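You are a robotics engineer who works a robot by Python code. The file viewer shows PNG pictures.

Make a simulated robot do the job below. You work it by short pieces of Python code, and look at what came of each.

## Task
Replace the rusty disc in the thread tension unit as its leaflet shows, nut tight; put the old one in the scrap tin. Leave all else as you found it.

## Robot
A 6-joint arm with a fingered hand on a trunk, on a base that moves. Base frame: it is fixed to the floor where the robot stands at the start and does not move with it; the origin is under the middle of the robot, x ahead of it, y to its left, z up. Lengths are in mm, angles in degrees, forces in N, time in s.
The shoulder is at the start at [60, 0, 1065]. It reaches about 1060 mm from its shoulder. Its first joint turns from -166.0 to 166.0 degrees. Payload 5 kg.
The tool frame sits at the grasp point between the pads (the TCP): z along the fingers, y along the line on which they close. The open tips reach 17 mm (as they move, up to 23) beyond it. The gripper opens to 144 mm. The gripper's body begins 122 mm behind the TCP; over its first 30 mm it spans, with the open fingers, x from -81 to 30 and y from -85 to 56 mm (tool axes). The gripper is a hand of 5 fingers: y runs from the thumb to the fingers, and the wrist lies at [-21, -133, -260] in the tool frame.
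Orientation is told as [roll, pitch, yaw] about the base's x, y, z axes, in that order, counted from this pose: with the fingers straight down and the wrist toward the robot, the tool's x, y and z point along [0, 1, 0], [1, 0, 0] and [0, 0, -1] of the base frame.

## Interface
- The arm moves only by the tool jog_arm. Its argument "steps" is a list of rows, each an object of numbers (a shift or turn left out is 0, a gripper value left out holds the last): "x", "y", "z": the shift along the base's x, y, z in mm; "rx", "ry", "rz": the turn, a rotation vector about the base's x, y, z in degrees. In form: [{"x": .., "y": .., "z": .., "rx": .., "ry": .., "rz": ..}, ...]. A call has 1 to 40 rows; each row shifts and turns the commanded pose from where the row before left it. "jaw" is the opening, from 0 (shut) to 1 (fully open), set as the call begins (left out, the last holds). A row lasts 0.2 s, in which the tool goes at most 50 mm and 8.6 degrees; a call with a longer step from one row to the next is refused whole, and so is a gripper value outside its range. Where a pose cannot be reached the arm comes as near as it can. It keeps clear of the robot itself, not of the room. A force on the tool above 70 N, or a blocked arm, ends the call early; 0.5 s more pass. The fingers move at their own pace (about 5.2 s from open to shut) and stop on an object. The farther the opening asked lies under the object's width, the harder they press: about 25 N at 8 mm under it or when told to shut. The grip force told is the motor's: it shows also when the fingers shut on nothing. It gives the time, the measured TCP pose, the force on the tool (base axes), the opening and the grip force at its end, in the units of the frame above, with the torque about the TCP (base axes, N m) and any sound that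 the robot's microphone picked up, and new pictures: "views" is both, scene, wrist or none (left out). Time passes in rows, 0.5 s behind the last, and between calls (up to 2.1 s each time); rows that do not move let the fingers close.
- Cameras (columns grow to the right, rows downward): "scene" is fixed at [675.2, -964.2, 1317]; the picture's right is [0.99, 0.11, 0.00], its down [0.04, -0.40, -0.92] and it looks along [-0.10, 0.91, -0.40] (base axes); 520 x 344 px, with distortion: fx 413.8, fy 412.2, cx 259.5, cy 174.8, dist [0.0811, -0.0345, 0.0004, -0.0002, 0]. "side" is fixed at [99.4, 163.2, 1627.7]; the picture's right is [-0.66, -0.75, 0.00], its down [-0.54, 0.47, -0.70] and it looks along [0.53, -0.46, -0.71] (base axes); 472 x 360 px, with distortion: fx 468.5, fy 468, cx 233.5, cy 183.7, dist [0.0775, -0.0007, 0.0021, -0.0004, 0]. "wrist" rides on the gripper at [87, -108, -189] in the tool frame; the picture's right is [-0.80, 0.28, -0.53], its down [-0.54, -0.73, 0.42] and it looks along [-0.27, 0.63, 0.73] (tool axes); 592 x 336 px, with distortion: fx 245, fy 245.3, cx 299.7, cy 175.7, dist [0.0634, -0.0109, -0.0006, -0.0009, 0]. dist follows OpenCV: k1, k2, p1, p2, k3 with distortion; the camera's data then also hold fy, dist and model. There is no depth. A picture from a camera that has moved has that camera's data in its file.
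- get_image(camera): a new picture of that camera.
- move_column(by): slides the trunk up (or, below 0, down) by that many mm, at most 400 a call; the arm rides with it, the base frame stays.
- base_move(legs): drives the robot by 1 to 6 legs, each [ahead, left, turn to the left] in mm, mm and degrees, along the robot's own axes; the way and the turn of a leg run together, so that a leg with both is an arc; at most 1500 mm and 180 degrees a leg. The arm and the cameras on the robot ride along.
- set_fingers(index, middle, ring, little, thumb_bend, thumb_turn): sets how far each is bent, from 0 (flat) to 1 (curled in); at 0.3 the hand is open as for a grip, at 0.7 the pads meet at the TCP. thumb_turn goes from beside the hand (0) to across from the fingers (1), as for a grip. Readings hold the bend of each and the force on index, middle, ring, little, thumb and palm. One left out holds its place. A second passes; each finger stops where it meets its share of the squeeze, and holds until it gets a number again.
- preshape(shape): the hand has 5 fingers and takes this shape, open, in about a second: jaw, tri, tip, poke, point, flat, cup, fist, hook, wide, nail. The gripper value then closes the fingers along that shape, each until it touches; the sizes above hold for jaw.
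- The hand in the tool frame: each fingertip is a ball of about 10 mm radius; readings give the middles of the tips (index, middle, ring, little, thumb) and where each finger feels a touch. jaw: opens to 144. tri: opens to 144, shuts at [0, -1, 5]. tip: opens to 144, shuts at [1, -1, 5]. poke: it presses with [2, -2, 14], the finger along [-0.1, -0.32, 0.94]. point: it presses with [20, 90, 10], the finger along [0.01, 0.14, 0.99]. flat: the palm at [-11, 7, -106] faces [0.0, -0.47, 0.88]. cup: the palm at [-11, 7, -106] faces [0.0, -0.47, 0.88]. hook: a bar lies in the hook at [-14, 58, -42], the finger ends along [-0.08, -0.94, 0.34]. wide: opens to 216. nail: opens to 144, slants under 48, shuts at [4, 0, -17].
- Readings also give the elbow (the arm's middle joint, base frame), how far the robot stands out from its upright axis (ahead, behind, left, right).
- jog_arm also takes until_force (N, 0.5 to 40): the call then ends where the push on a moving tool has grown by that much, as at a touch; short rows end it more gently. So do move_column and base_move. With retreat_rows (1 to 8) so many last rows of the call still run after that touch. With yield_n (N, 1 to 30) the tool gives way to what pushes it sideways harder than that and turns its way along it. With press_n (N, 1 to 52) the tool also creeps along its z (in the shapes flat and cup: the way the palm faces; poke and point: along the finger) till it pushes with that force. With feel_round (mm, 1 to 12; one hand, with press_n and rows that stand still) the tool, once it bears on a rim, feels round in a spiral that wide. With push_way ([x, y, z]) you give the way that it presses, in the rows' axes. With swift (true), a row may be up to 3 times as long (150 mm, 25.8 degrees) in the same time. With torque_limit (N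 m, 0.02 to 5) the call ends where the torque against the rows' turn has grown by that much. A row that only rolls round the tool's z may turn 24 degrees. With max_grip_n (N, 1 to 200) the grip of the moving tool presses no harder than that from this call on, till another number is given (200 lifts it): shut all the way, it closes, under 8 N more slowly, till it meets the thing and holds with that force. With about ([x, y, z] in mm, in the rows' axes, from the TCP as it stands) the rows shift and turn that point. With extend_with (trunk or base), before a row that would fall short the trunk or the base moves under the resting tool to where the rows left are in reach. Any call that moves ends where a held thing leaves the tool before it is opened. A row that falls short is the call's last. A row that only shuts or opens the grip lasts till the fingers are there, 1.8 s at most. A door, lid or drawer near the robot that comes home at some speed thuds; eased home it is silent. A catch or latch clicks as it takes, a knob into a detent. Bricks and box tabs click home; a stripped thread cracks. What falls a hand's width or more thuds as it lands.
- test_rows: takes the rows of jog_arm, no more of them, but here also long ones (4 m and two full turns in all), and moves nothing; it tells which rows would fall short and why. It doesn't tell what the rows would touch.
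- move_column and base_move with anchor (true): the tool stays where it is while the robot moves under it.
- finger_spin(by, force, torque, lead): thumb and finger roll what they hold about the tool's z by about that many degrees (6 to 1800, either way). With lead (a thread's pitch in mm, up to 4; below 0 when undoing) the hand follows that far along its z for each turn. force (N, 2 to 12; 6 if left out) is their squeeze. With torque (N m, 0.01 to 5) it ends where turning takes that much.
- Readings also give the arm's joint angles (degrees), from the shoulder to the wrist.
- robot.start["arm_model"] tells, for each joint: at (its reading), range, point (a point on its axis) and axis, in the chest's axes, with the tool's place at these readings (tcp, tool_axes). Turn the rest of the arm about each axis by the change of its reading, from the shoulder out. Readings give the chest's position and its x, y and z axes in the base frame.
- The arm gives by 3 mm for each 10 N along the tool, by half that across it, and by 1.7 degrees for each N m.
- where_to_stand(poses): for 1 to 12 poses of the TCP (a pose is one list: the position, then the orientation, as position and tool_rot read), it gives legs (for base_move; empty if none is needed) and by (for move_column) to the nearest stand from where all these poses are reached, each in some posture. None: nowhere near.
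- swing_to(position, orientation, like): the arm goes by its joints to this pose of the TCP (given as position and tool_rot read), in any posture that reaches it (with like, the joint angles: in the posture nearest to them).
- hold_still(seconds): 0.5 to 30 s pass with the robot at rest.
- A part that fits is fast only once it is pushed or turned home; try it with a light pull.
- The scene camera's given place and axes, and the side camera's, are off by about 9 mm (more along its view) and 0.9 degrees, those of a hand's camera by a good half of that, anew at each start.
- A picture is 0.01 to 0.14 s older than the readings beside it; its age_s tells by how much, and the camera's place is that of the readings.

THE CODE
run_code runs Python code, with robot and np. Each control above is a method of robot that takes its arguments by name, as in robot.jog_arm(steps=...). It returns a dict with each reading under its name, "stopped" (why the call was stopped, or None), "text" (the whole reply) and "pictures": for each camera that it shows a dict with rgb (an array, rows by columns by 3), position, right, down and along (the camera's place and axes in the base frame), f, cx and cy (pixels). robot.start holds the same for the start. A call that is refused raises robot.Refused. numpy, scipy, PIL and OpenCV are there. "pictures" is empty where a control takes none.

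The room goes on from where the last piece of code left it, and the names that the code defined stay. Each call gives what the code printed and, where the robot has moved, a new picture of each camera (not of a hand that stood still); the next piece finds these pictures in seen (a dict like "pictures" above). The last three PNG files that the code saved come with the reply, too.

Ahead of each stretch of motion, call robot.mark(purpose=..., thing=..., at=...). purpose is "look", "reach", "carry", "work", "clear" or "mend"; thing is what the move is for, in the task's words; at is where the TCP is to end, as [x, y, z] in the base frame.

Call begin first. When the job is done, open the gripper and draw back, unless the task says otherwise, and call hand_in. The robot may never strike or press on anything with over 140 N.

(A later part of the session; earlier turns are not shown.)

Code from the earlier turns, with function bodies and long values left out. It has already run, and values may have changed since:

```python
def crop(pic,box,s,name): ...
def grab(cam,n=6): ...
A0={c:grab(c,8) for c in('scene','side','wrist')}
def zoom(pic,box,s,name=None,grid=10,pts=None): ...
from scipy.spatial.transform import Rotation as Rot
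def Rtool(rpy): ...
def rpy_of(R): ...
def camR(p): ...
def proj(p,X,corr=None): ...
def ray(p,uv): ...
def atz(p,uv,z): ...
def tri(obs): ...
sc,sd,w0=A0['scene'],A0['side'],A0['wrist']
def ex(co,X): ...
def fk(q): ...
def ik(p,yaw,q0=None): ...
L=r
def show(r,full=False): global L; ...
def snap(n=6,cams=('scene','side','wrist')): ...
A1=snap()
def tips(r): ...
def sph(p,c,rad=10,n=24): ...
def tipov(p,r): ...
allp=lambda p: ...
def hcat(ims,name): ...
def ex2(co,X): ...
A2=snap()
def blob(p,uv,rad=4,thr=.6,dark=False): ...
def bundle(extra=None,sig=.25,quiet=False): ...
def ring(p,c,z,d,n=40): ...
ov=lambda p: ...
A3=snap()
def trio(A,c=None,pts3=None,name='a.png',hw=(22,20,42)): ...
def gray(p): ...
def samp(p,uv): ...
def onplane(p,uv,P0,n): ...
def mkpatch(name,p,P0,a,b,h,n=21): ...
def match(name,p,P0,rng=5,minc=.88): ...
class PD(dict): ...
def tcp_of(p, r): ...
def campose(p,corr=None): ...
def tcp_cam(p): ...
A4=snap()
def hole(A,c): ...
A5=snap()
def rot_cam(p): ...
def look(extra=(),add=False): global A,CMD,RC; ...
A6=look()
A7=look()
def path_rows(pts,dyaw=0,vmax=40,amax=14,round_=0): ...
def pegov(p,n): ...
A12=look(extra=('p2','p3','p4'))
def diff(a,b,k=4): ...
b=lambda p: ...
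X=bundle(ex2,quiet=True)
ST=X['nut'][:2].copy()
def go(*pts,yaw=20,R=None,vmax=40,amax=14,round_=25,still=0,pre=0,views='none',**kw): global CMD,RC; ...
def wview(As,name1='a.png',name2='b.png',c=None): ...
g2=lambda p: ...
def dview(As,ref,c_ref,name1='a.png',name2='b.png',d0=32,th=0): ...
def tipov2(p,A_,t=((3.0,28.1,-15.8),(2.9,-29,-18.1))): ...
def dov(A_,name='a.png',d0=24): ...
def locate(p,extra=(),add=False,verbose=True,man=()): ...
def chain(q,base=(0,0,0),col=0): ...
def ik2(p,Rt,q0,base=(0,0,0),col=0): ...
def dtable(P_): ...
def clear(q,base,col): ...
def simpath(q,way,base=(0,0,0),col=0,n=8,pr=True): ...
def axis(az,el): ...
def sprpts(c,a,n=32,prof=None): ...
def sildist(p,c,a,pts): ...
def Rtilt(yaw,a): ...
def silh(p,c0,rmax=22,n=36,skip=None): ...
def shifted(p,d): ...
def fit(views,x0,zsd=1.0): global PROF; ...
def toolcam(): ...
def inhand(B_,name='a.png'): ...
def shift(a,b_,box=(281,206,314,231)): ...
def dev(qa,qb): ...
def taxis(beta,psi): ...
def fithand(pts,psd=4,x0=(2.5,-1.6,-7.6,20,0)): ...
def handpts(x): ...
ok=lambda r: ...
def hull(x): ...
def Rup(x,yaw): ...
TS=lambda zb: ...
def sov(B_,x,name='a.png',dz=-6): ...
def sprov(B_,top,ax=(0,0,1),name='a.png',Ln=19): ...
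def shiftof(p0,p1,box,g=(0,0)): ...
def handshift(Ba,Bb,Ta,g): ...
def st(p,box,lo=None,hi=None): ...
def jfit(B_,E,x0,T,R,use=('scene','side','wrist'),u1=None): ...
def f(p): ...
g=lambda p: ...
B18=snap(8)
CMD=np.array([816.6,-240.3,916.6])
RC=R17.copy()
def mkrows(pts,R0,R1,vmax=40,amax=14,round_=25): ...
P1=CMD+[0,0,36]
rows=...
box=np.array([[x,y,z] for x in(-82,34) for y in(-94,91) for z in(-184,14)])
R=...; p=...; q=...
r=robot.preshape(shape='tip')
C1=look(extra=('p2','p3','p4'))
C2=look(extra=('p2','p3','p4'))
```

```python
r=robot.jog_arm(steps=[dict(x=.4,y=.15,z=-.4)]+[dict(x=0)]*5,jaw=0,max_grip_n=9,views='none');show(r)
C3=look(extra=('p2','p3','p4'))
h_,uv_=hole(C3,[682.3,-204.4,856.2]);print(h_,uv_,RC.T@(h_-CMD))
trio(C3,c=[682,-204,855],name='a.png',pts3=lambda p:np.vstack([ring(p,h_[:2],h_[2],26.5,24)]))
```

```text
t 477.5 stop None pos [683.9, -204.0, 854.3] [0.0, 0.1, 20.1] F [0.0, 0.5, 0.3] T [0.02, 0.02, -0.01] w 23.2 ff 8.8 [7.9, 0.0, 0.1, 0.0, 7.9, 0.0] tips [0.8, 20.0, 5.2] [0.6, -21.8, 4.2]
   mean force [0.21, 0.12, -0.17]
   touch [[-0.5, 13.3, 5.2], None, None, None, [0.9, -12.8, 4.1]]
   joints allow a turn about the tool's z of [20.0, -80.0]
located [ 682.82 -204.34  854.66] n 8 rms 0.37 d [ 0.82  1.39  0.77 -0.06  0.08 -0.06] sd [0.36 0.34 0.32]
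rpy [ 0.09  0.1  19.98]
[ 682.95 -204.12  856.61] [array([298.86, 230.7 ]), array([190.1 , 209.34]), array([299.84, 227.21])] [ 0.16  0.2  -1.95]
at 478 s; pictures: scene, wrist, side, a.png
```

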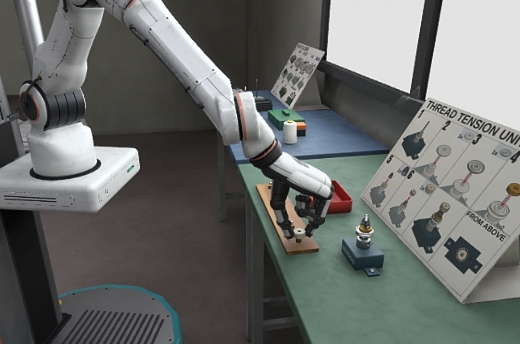

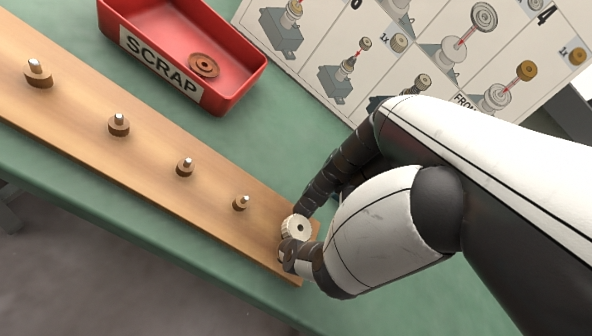

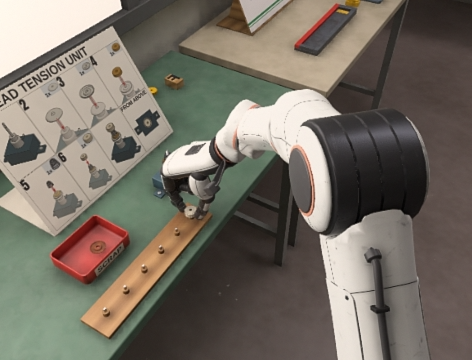

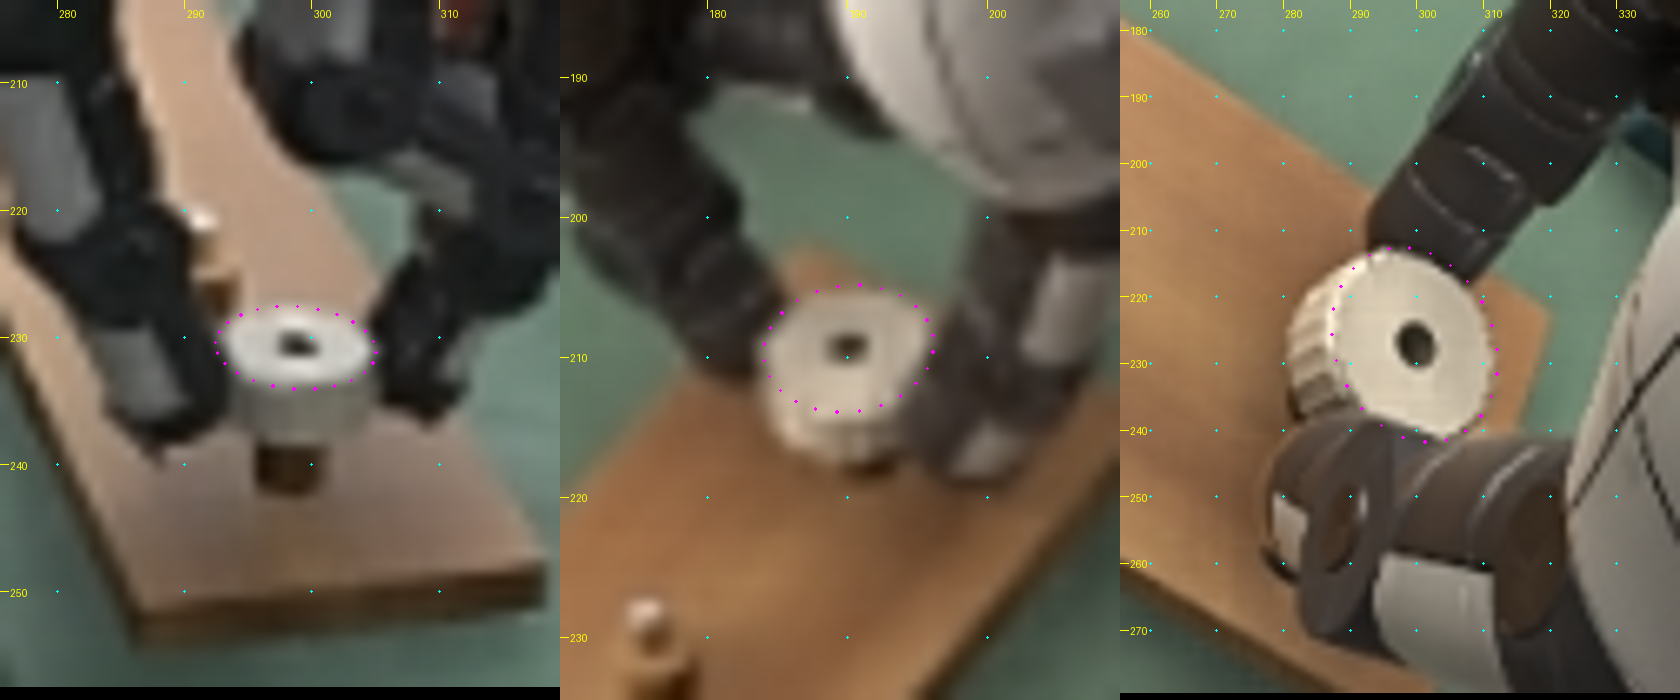

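```python
NO=CMD-h_
robot.mark(purpose='carry',thing='nut',at=[float(v) for v in np.r_[ST,934.3]+NO])
STn=np.array([810.25,-240.45])
rows=[dict(z=2),dict(z=4),dict(z=6)]
Pa=CMD+[0,0,12];Pe=np.r_[STn,940.5]+NO
rows+=mkrows([Pa,Pa+[0,0,30],np.array([730,-218,955.]),np.r_[Pe[:2],962],Pe],RC,Rtool([0,0,20]),vmax=22,amax=7,round_=[20,35,14])+[dict(x=0)]
print(len(rows))
r=robot.jog_arm(steps=rows,views='none');show(r)
C4=look(extra=('p2',))
h_,uv_=hole(C4,CMD-NO);print(h_,uv_,RC.T@(h_-CMD))
trio(C4,c=np.r_[ST,930],name='a.png',pts3=lambda p:np.vstack([ring(p,h_[:2],h_[2],26.5,24),ring(p,h_[:2],h_[2]-11,26.5,24)]))
```

```text
17
t 481.0 stop None pos [810.8, -241.0, 938.5] [0.0, -0.2, 20.1] F [0.5, 0.3, -0.6] T [0.02, 0.01, -0.01] w 23.2 ff 9.2 [7.8, 0.0, 0.1, 0.0, 7.9, 0.0] tips [0.8, 20.0, 5.2] [0.6, -21.8, 4.2]
   touch [[0.5, 13.2, 4.7], None, None, None, [0.6, -13.3, 4.3]]
   joints allow a turn about the tool's z of [110.0, -20.0]
located [ 809.76 -240.69  937.98] n 17 rms 0.7 d [-0.32 -1.08 -0.18 -0.1  -0.03  0.02] sd [0.33 0.35 0.13]
rpy [ 0.02 -0.05 19.91]
[ 809.4  -240.46  939.96] [array([366.38, 207.29]), array([166.16, 144.98]), array([299.71, 227.16])] [ 0.35 -0.26 -1.98]
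at 481 s; pictures: scene, wrist, side, a.png
```

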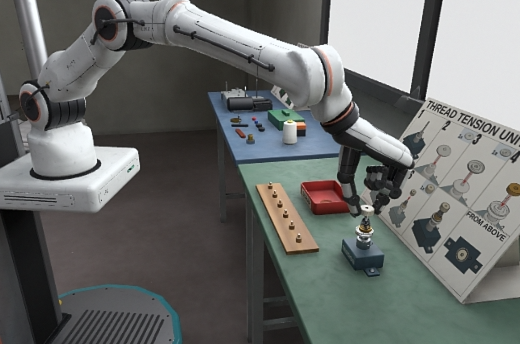

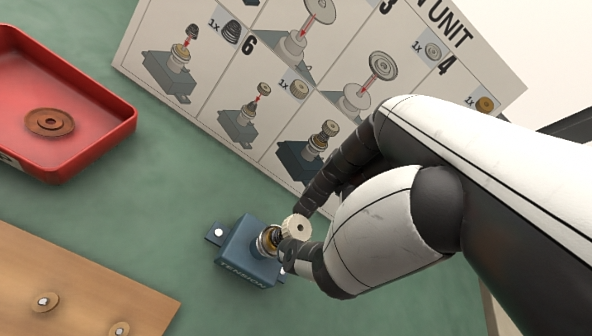

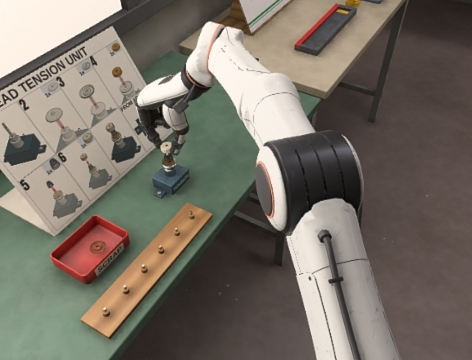

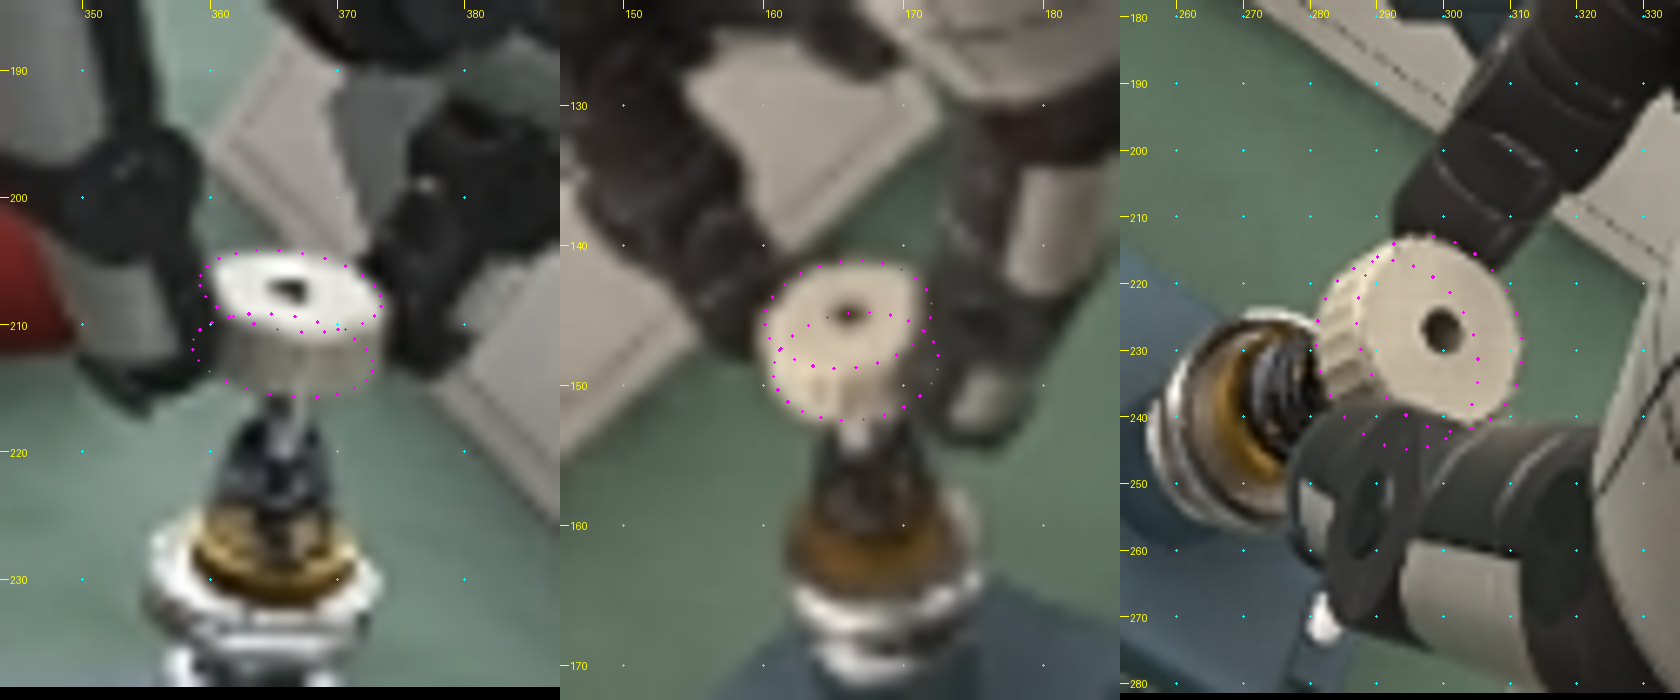

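```python
ref=[]
for a_,z in((A4,931),(A5,932),(A6,933),(A7,934)):
    t=hole(a_,np.r_[ST,z])[0];ref.append(t);print(t)
ref=np.array(ref);d=(np.r_[ref[2:,:2].mean(0)]+ST)/2-h_[:2];print('d',d)
assert np.linalg.norm(d)<1.5
rows=[dict(x=float(d[0]*.6),y=float(d[1]*.6),z=-1),dict(x=float(d[0]*.4),y=float(d[1]*.4),z=-1.2)]+[dict(z=-.7)]*8
r=robot.jog_arm(steps=rows,until_force=3,views='none');show(r)
C5=look(extra=('p2',))
h_,uv_=hole(C5,CMD-NO);print(h_,uv_,RC.T@(h_-CMD))
trio(C5,c=np.r_[ST,928],name='a.png',pts3=lambda p:np.vstack([ring(p,h_[:2],h_[2],26.5,24),ring(p,h_[:2],h_[2]-11,26.5,24)]))
```

```text
[ 810.29 -240.63  931.  ]
[ 810.17 -240.57  932.01]
[ 810.34 -240.57  932.83]
[ 810.17 -240.32  933.98]
d [ 0.8  -0.02]
t 483.2 stop None pos [811.5, -241.5, 934.0] [-0.1, -0.3, 20.0] F [-0.3, 0.1, 1.4] T [0.04, -0.02, -0.01] w 23.2 ff 8.6 [8.1, 0.1, 0.1, 0.1, 8.8, 0.0] tips [0.8, 20.0, 5.2] [0.6, -21.8, 4.2]
   touch [[1.1, 13.2, 5.1], None, None, None, [0.1, -13.1, 3.6]]
   joints allow a turn about the tool's z of [110.0, -20.0]
located [ 810.53 -240.62  932.07] n 16 rms 0.77 d [-0.68 -1.06 -0.28 -0.11  0.01 -0.06] sd [0.34 0.35 0.13]
rpy [-0.07 -0.14 19.84]
[ 810.41 -240.39  934.11] [array([366.57, 210.  ]), array([166.08, 146.74]), array([299.97, 227.16])] [ 0.25 -0.03 -2.04]
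at 483 s; pictures: scene, wrist, side, a.png
```

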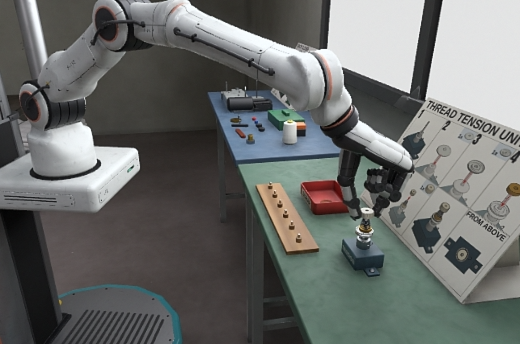

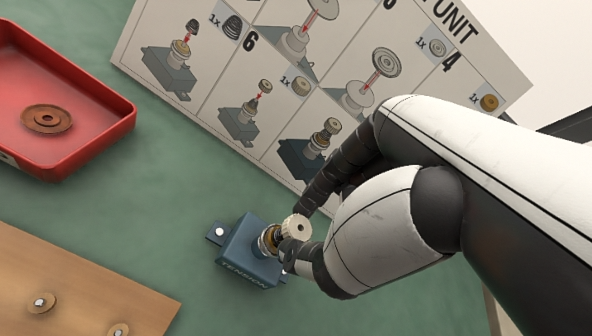

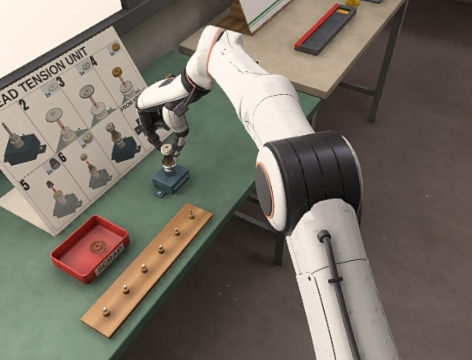

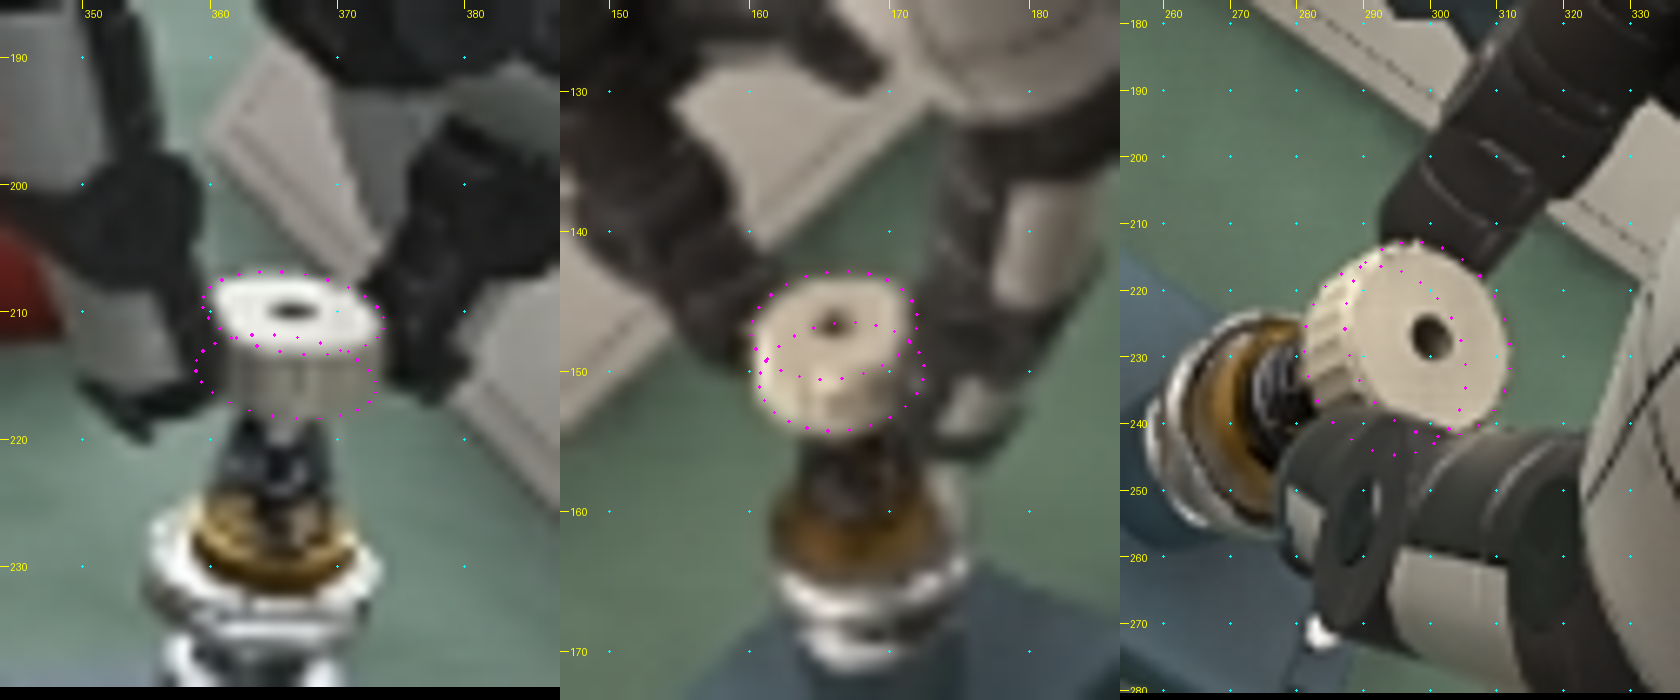

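```python
robot.mark(purpose='work',thing='nut',at=[810.5,-240.6,928.0])
r=robot.finger_spin(by=1800,force=6,lead=1);show(r);print(r['text'][-400:])
C6=look(extra=('p2',))
h_,uv_=hole(C6,np.r_[ST,CMD[2]+1.5]);print(h_,uv_,RC.T@(h_-CMD))
trio(C6,c=np.r_[ST,926],name='a.png',pts3=lambda p:np.vstack([ring(p,h_[:2],h_[2],26.5,24),ring(p,h_[:2],h_[2]-11,26.5,24)]))
```

```text
t 570.3 stop None pos [812.7, -246.8, 928.2] [1.0, -0.3, -56.2] F [-0.7, 0.0, 0.0] T [-0.02, -0.04, 0.02] w 43.7 ff 0.0 [0.1, 0.0, 0.0, 0.1, 0.0, 0.1] tips [-0.1, 29.5, 4.7] [0.4, -31.1, 4.8]
   mean force [-4.11, -1.48, 0.44]
   fingers rolled 1311.0
   strokes 30
.5, -10.7, -90.0], [0.4, -31.1, 4.8]]
joint angles: [12.8, 44.0, 0.0, 66.1, -48.6, 53.1, 48.9]
elbow: [325.8, -61.5, 1292.6]
trunk travel left (down, up): [-474.0, 116.0]
robot x, y, heading: [-3.2, -1.8, 0.0]
stands out: [870.0, 319.0, 319.0, 324.0]
chest position: [-1.7, -0.6, 1064.7]
chest axes: [[1.0, 0.0, -0.0017], [0.0, 1.0, 0.0002], [0.0017, -0.0002, 1.0]]
fingers rolled: 1311.0
strokes: 30
located [ 811.06 -246.5   926.41] n 3 rms 0.57 d [ 0.59  0.42  0.05 -0.06  0.06  0.04] sd [0.53 0.55 0.36]
rpy [  1.11  -0.46 -56.36]
[ 810.63 -238.12  928.65] [array([366.19, 212.  ]), array([164.96, 149.7 ]), array([296.03, 230.25])] [ 4.33 -7.2  -2.22]
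at 570 s; pictures: scene, wrist, side, a.png
```

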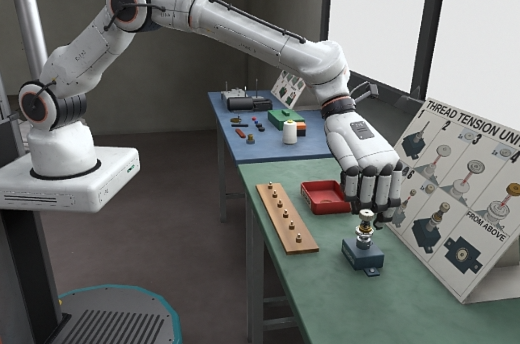

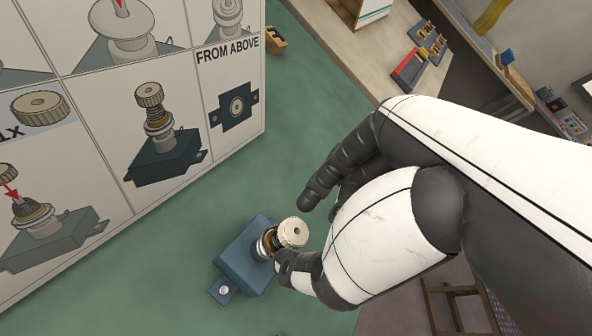

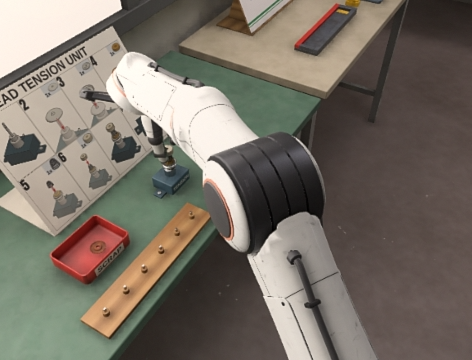

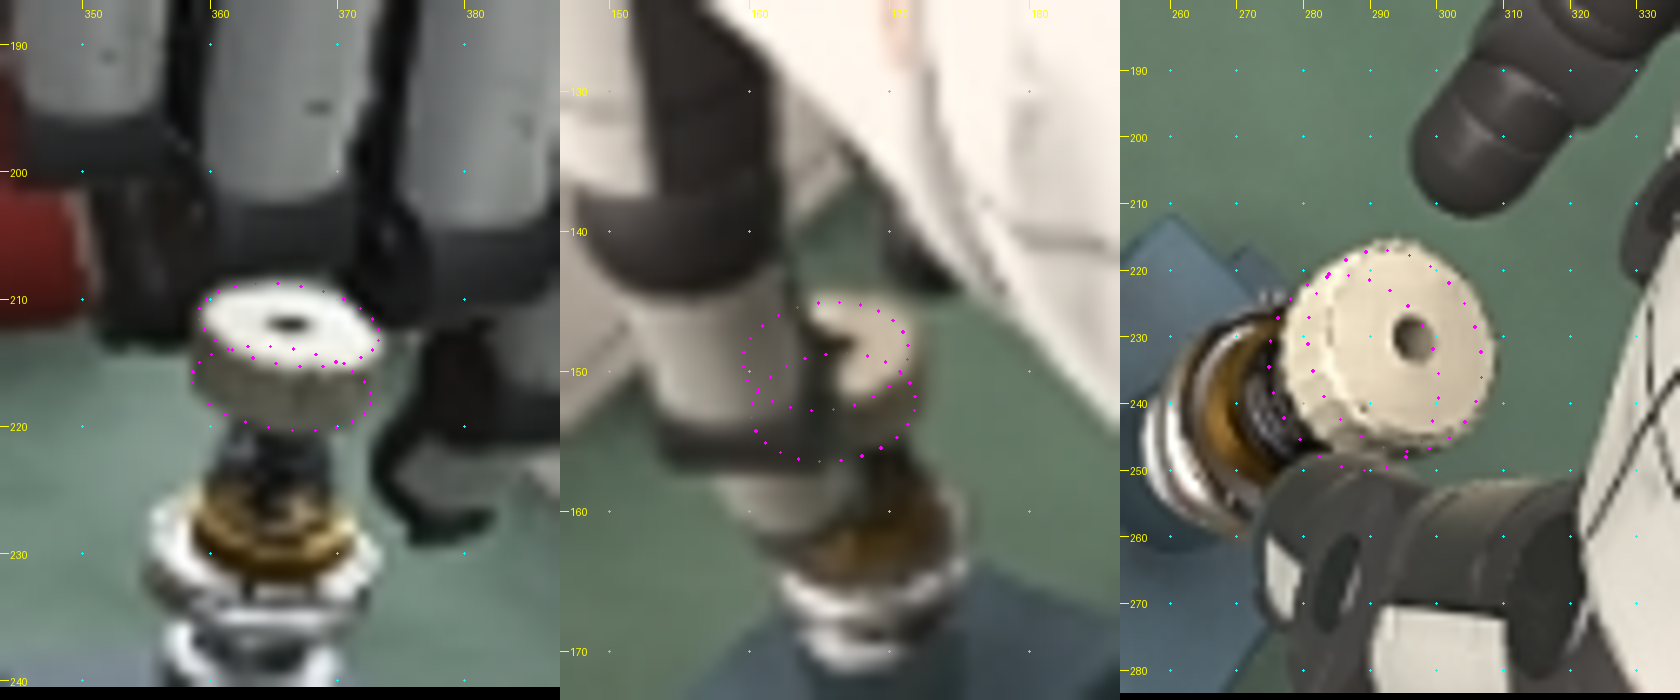

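```python
print(r['text'])
def zon(p,uv):
    zs=np.arange(926,937,.02);e=np.linalg.norm(proj(p,np.c_[np.tile([810.25,-240.5],(len(zs),1)),zs])-uv,axis=1);return zs[e.argmin()].round(2),e.min().round(2)
def bright(p,c):
    uv=proj(p,c)[0];a=p['rgb'].astype(float).min(2);u,v=np.round(uv).astype(int)
    s=a[v-5:v+6,u-5:u+6];return s
for n,a_,z in(('A0',A0,930),('A1',A1,930),('A2',A2,930),('A3',A3,930),('A4',A4,931),('A5',A5,932),('A7',A7,934),('C5',C5,934),('C6',C6,930)):
    p=a_['scene'];p.setdefault('cam','scene');uv=blob(p,proj(sc,np.r_[ST,z])[0],2.6,thr=.3,dark=True);print(n,uv,zon(sc,uv), p['rgb'][206:222,365:368].mean((1,2)).round())
bx=(335,200,392,282)
hcat([zoom(a_['scene'],bx,9,grid=10) for a_ in(A1,A4,C6)],'a.png')
print(shiftof(A1['scene'],C6['scene'],(340,250,388,280)),shiftof(A1['side'],C6['side'],(150,175,192,200)))
```

```text
clock: 570.3
position: [812.7, -246.8, 928.2]
tool_rot: [1.0, -0.3, -56.2]
contact_force: [-0.7, 0.0, 0.0]
mean force: [-4.11, -1.48, 0.44]
torque: [-0.02, -0.04, 0.02]
gripper_width: 43.7
finger_force: 0.0
shape: tip
bend: [0.58, 0.94, 0.96, 0.97, 0.58, 1.0]
finger forces: [0.1, 0.0, 0.0, 0.1, 0.0, 0.1]
fingertips: [[-0.1, 29.5, 4.7], [-11.5, -6.0, -68.2], [-34.8, -9.7, -81.4], [-52.5, -10.7, -90.0], [0.4, -31.1, 4.8]]
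joint angles: [12.8, 44.0, 0.0, 66.1, -48.6, 53.1, 48.9]
elbow: [325.8, -61.5, 1292.6]
trunk travel left (down, up): [-474.0, 116.0]
robot x, y, heading: [-3.2, -1.8, 0.0]
stands out: [870.0, 319.0, 319.0, 324.0]
chest position: [-1.7, -0.6, 1064.7]
chest axes: [[1.0, 0.0, -0.0017], [0.0, 1.0, 0.0002], [0.0017, -0.0002, 1.0]]
fingers rolled: 1311.0
strokes: 30
A0 [366.23 212.  ] (np.float64(929.9), np.float64(0.03)) [105. 105. 101. 165. 248. 235. 105. 231. 246. 234. 144. 133. 137. 140. 142.  50.]
A1 [366.24 212.  ] (np.float64(929.9), np.float64(0.04)) [104. 104. 100. 164. 248. 235. 105. 230. 246. 234. 144. 132. 135. 139. 141.  49.]
A2 [366.22 212.  ] (np.float64(929.9), np.float64(0.02)) [102. 100.  95. 160. 244. 225.  93. 219. 244. 185. 127. 130. 132. 136. 138.  48.]
A3 [366.21 212.  ] (np.float64(929.9), np.float64(0.01)) [101. 100.  96. 154. 228. 204.  85. 211. 243. 168. 115. 122. 124. 127. 129.  44.]
A4 [366.35 211.5 ] (np.float64(931.02), np.float64(0.08)) [ 99.  96. 111. 199. 226. 114. 117. 239. 228. 159. 123. 126. 127. 133. 109.  17.]
A5 [366.32 211.  ] (np.float64(932.08), np.float64(0.0)) [ 98.  95. 142. 224. 198.  73. 203. 232. 203. 135. 121. 124. 127. 132.  60.  13.]
A7 [366.46 210.02] (np.float64(934.24), np.float64(0.02)) [ 92. 117. 231. 208.  96. 192. 224. 200. 137. 120. 123. 125. 124. 101.  57.  15.]
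C5 [366.57 210.  ] (np.float64(934.3), np.float64(0.13)) [ 94. 146. 242. 201.  91. 213. 231. 175. 107. 113. 113. 119. 115. 107.  99.  37.]
C6 [366.19 212.  ] (np.float64(929.9), np.float64(0.01)) [ 36.  30.  54. 170. 240. 218.  82. 208. 241. 193.  96.  75.  78.  81.  82.  40.]
[-0.08  0.04] [-0.03  0.  ]
at 570 s; pictures: a.png
```

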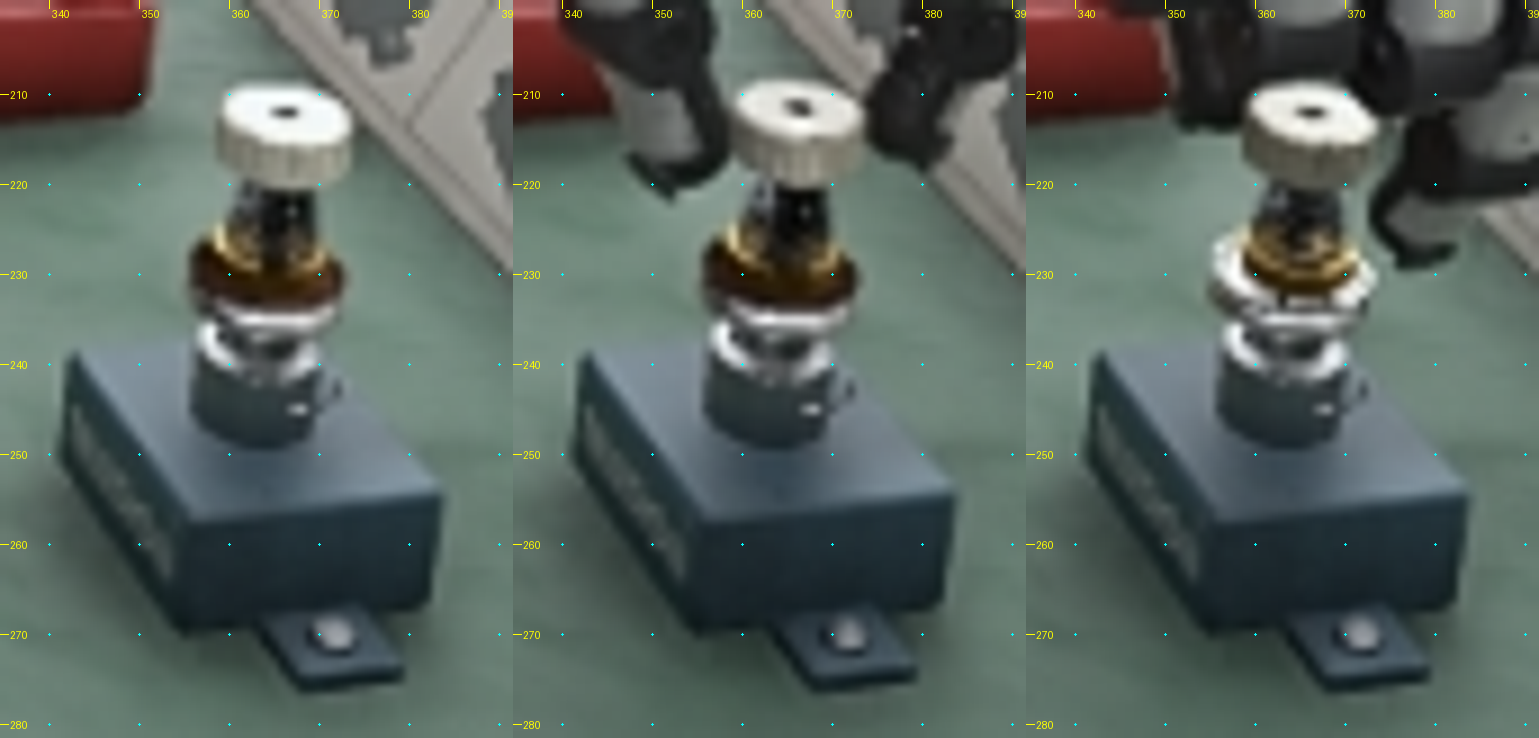

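```python
X['nt']=np.array([810.25,-240.5,929.9])
CMD=locate(C6['wrist'],man=[('nt',uv_[2])]*3);RC=rot_cam(C6['wrist']);print(rpy_of(RC))
Pt=np.array([810.7,-240.6,929.0])
robot.mark(purpose='work',thing='nut',at=[float(v) for v in Pt])
rv=np.degrees(Rot.from_matrix(Rtool([0,0,20])@RC.T).as_rotvec());d=Pt-CMD
wr=np.r_[2,4,[6.5]*10,4,2];wr/=wr.sum();wd=np.r_[.2,.3,.3,.2,[0]*10]
rows=[dict(zip(('x','y','z','rx','ry','rz'),map(float,np.r_[d*a,rv*c]))) for a,c in zip(wd,wr)]
print(robot.test_rows(steps=rows)['text'][:60])
r=robot.jog_arm(steps=rows+[dict(x=0)],views='none');show(r)
C7=look(extra=('p2',))
h_,uv_=hole(C7,np.r_[ST,930]);print(h_,uv_,RC.T@(h_-CMD))
for a_ in(A3,):print(hole(a_,np.r_[ST,930]))
trio(C7,c=np.r_[ST,924],name='a.png')
```

```text
located [ 810.73 -246.54  927.01] n 6 rms 0.99 d [ 1.23  0.75 -0.48  0.02  0.02  0.01] sd [0.46 0.42 0.31]
[  1.14  -0.5  -56.28]
every row is in reach
fingertips at the last pose, as now be
t 574.0 stop None pos [811.3, -241.1, 929.0] [0.1, -0.1, 20.4] F [-0.2, 0.4, -0.2] T [0.0, -0.01, -0.04] w 43.0 ff 0.0 [0.0, 0.0, 0.0, 0.0, 0.1, 0.1] tips [-0.1, 29.5, 4.7] [0.4, -31.1, 4.8]
   joints allow a turn about the tool's z of [110.0, -20.0]
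located [ 811.75 -240.77  929.05] n 16 rms 0.74 d [ 0.67 -1.3   0.54 -0.09  0.02  0.01] sd [0.32 0.34 0.13]
rpy [ 0.08  0.03 20.23]
[ 810.33 -240.56  929.8 ] [array([366.26, 212.  ]), array([166.44, 148.3 ]), array([298.74, 228.22])] [ 0.68 -1.26 -0.75]
(array([ 810.22, -240.56,  929.84]), [array([366.21, 212.  ]), array([166.44, 148.22]), array([300.21, 226.28])])
at 574 s; pictures: scene, wrist, side, a.png
```

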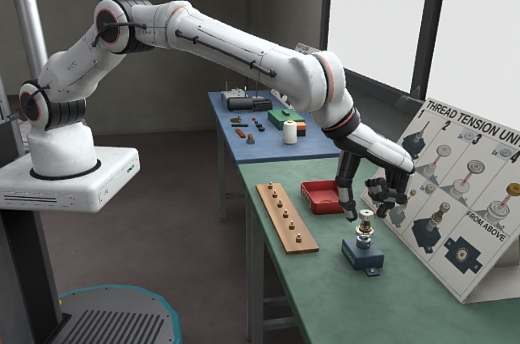

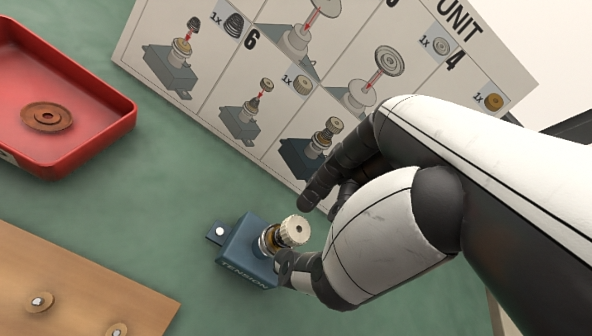

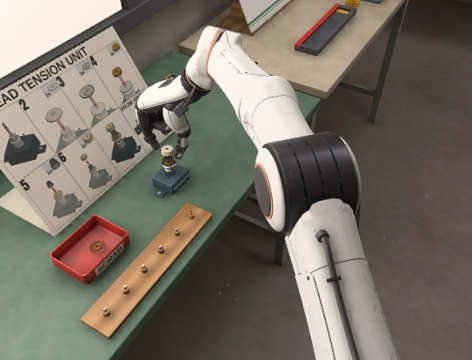

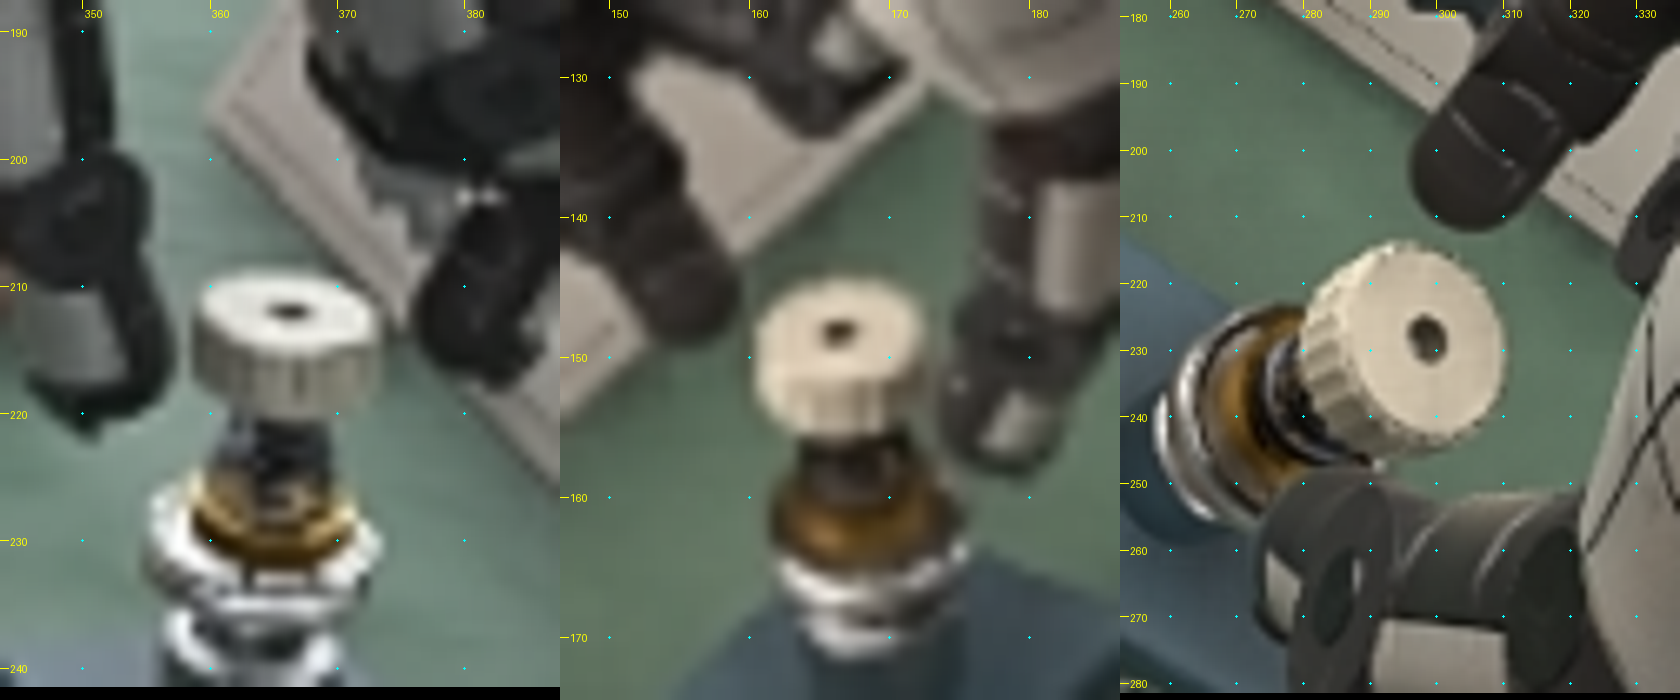

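```python
r=robot.jog_arm(steps=[dict(x=-.6,y=-.1,z=-.3)]+[dict(x=0)]*6,jaw=0,max_grip_n=11,views='none');show(r)
C8=snap()
r=robot.jog_arm(steps=[dict(rz=-2)]*20,torque_limit=0.15,views='none');show(r);print(r['text'][-250:])
C9=look(extra=('p2',))
h_,uv_=hole(C9,np.r_[ST,930]);print(h_,uv_,RC.T@(h_-CMD))
hcat([zoom(a_['wrist'],(274,206,318,250),13,grid=0) for a_ in(C7,C8,C9)],'a.png')
hcat([zoom(a_['scene'],(354,204,378,228),24,grid=0) for a_ in(C7,C8,C9)],'b.png')
```

```text
t 576.6 stop None pos [811.4, -240.6, 928.8] [0.1, -0.1, 20.3] F [0.3, -0.1, -0.4] T [0.0, 0.01, -0.07] w 23.6 ff 10.7 [9.0, 0.0, 0.0, 0.0, 8.6, 0.0] tips [1.1, 19.2, 5.0] [0.3, -23.3, 3.9]
   mean force [0.59, -0.31, -0.04]
   touch [[1.7, 12.5, 5.4], None, None, None, [-1.2, -14.8, 4.0]]
   joints allow a turn about the tool's z of [110.0, -20.0]
t 580.2 stop stopped in row 11: the torque grew by the amount asked; the commanded pose is now the measured one pos [811.2, -240.8, 928.9] [0.5, -0.2, 0.6] F [0.3, -1.1, -0.5] T [0.0, 0.01, 0.12] w 22.2 ff 10.9 [9.8, 0.0, 0.0, 0.0, 10.1, 0.0] tips [1.1, 19.3, 5.7] [0.3, -23.3, 3.9]
   touch [[-0.1, 11.5, 6.0], None, None, None, [1.0, -13.7, 4.4]]
   joints allow a turn about the tool's z of [90.0, -40.0]
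   stopped in row 11 the torque grew by the amount asked; the commanded pose is now the measured one
ds out: [876.0, 319.0, 319.0, 331.0]
chest position: [-1.8, -0.9, 1064.7]
chest axes: [[1.0, 0.0, -0.0016], [0.0, 1.0, 0.0004], [0.0016, -0.0004, 1.0]]
stopped in row 11: the torque grew by the amount asked; the commanded pose is now the measured one
located [ 811.76 -240.57  928.38] n 12 rms 0.59 d [ 1.53  0.86 -0.6  -0.13  0.08  0.02] sd [0.35 0.66 0.27]
rpy [ 0.52 -0.05  0.51]
[ 808.92 -242.47  929.16] [array([366.27, 212.05]), array([169.18, 148.99]), array([299.21, 228.51])] [-1.87 -2.85 -0.79]
at 580 s; pictures: scene, wrist, side, a.png, b.png
```

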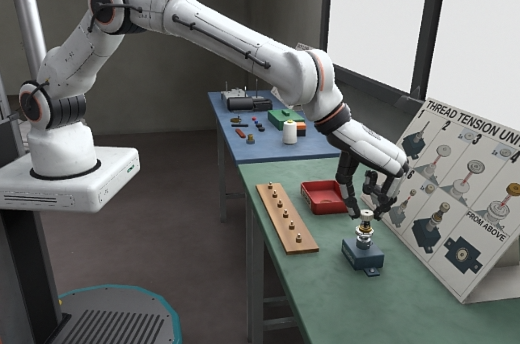

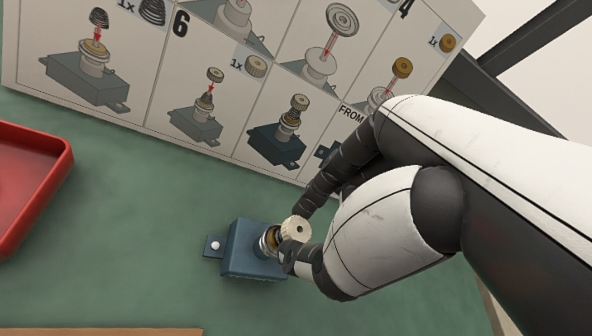

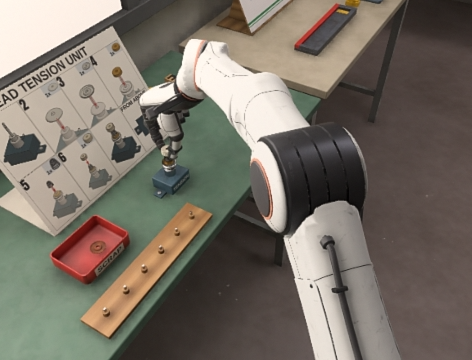

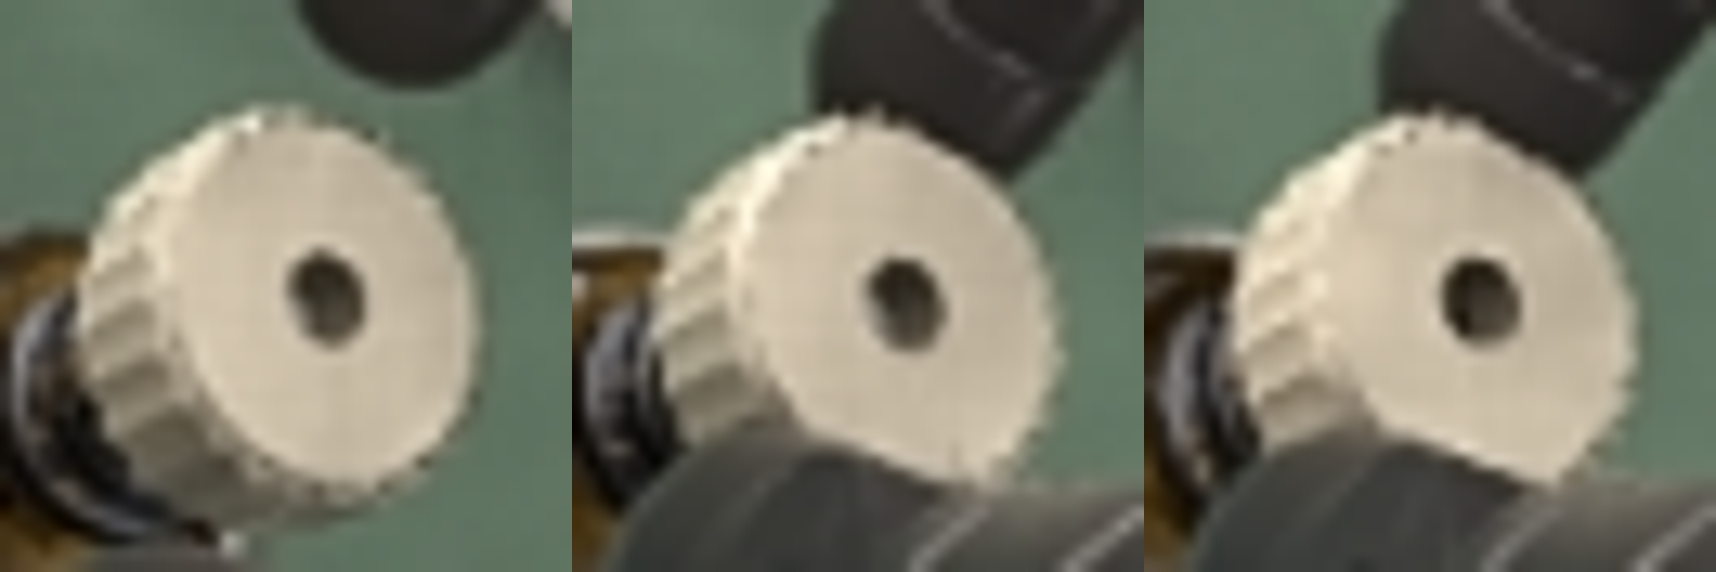

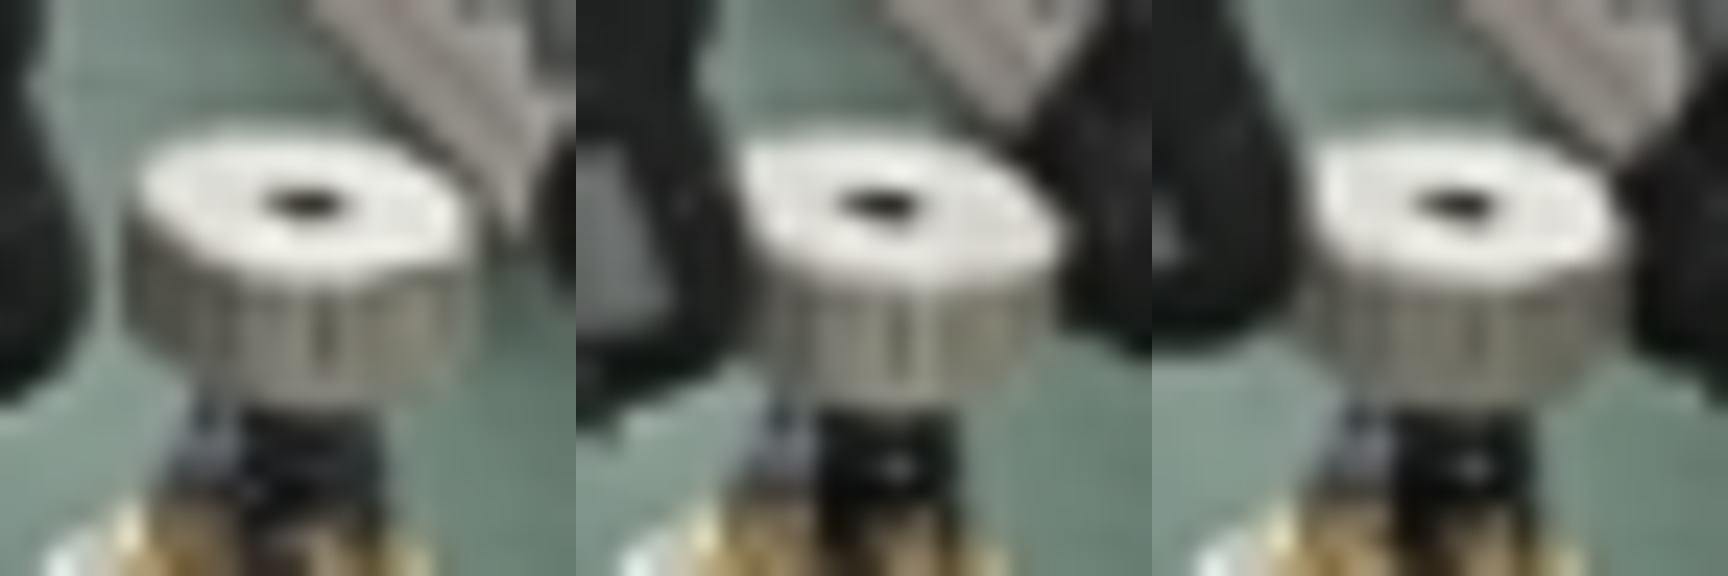

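```python
Ts=[]
for i in range(4):
    r=robot.hold_still(seconds=.5);Ts.append(r['torque'])
show(r);print(np.array(Ts),np.mean(Ts,0))
print([ (n,globals()[n]['r']['torque'][2]) for n in('A3','A4','A5','A6','A7','C1','C2','C3','C4','C5','C6','C7')])
```

```text
t 582.2 stop None pos [811.2, -240.7, 928.8] [0.5, -0.2, 0.6] F [-0.1, -0.2, 0.1] T [0.01, 0.02, 0.16] w 22.2 ff 11.2 [9.9, 0.0, 0.2, 0.0, 10.0, 0.0] tips [1.1, 19.3, 5.7] [0.3, -23.3, 3.9]
   mean force [-0.19, -1.05, 0.23]
   touch [[0.0, 12.0, 6.2], None, None, None, [1.2, -13.8, 4.3]]
[[-0.01 -0.03  0.16]
 [-0.02  0.01  0.17]
 [ 0.02 -0.02  0.2 ]
 [ 0.01  0.02  0.16]] [ 0.   -0.    0.17]
[('A3', -0.03), ('A4', 0.02), ('A5', -0.04), ('A6', -0.01), ('A7', 0.01), ('C1', 0.01), ('C2', -0.02), ('C3', -0.01), ('C4', -0.01), ('C5', -0.01), ('C6', 0.02), ('C7', -0.04)]
at 582 s; pictures: scene, wrist, side
```

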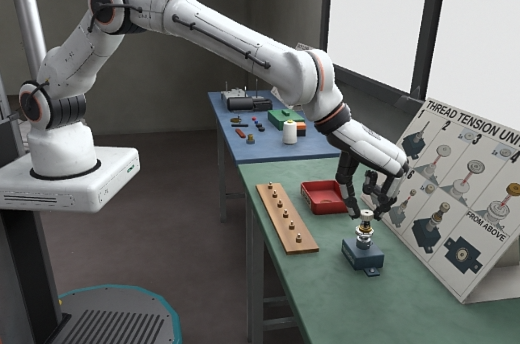

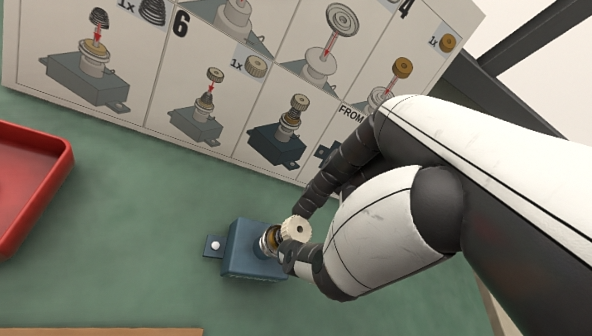

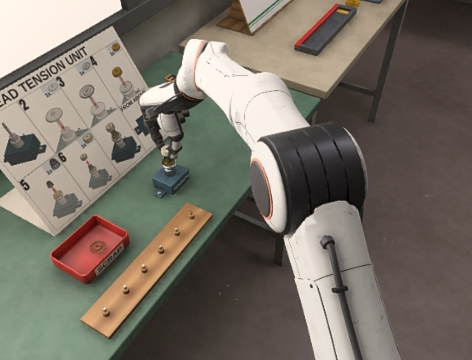

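```python
CMD=np.array([811.,-240.6,928.6]);RC=Rtool(L['tool_rot'])
robot.mark(purpose='clear',thing='nut',at=[700.,-260.,1040.])
r=robot.jog_arm(steps=[dict(x=0)],jaw=46/144,views='none');show(r)
go([811.,-240.6,985.],[700.,-260.,1040.],yaw=None,jaw=70/144,vmax=35,amax=10,round_=35)
D=snap(6)
hcat([zoom(b(a_['scene']),(245,170,400,290),6,grid=0) for a_ in(A0,D)],'a.png')
hcat([zoom(b(a_['side']),(40,130,230,345),4.5,grid=0) for a_ in(A0,D)],'b.png')
u,v=np.round(proj(D['wrist'],np.r_[ST,900])[0]).astype(int)
hcat([zoom(b(D['scene']),(345,203,385,253),13,grid=0),zoom(b(C6['wrist']),(120,70,200,170),6.5,grid=0),zoom(b(C6['wrist']),(245,200,315,280),8,grid=0)],'c.png')
print(zon(sc,blob(D['scene'],proj(sc,np.r_[ST,930])[0],2.6,thr=.3,dark=True)),D['scene']['rgb'][206:222,365:368].mean((1,2)).round())
```

```text
t 584.5 stop None pos [811.2, -241.0, 928.7] [0.5, -0.1, 0.3] F [0.5, -0.2, 0.1] T [0.06, 0.01, 0.0] w 47.1 ff 0.1 [0.2, 0.0, 0.1, 0.0, 0.1, 0.0] tips [-0.3, 34.4, 5.6] [-0.1, -35.0, 3.8]
   mean force [-0.03, -0.07, 0.19]
   joints allow a turn about the tool's z of [90.0, -40.0]
t 586.5 stop None pos [700.6, -260.7, 1040.4] [0.5, -0.2, 0.3] F [0.1, -0.1, 0.7] T [-0.01, -0.03, 0.01] w 67.7 ff 0.0 [0.0, 0.0, 0.0, 0.0, 0.1, 0.1] tips [-0.6, 45.3, 5.9] [-0.4, -46.6, 4.0]
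   joints allow a turn about the tool's z of [130.0, -60.0]
(np.float64(929.9), np.float64(0.02)) [107. 105. 101. 165. 247. 235. 105. 226. 246. 236. 151. 131. 134. 140. 141.  60.]
at 587 s; pictures: scene, wrist, side, a.png, b.png, c.png
```

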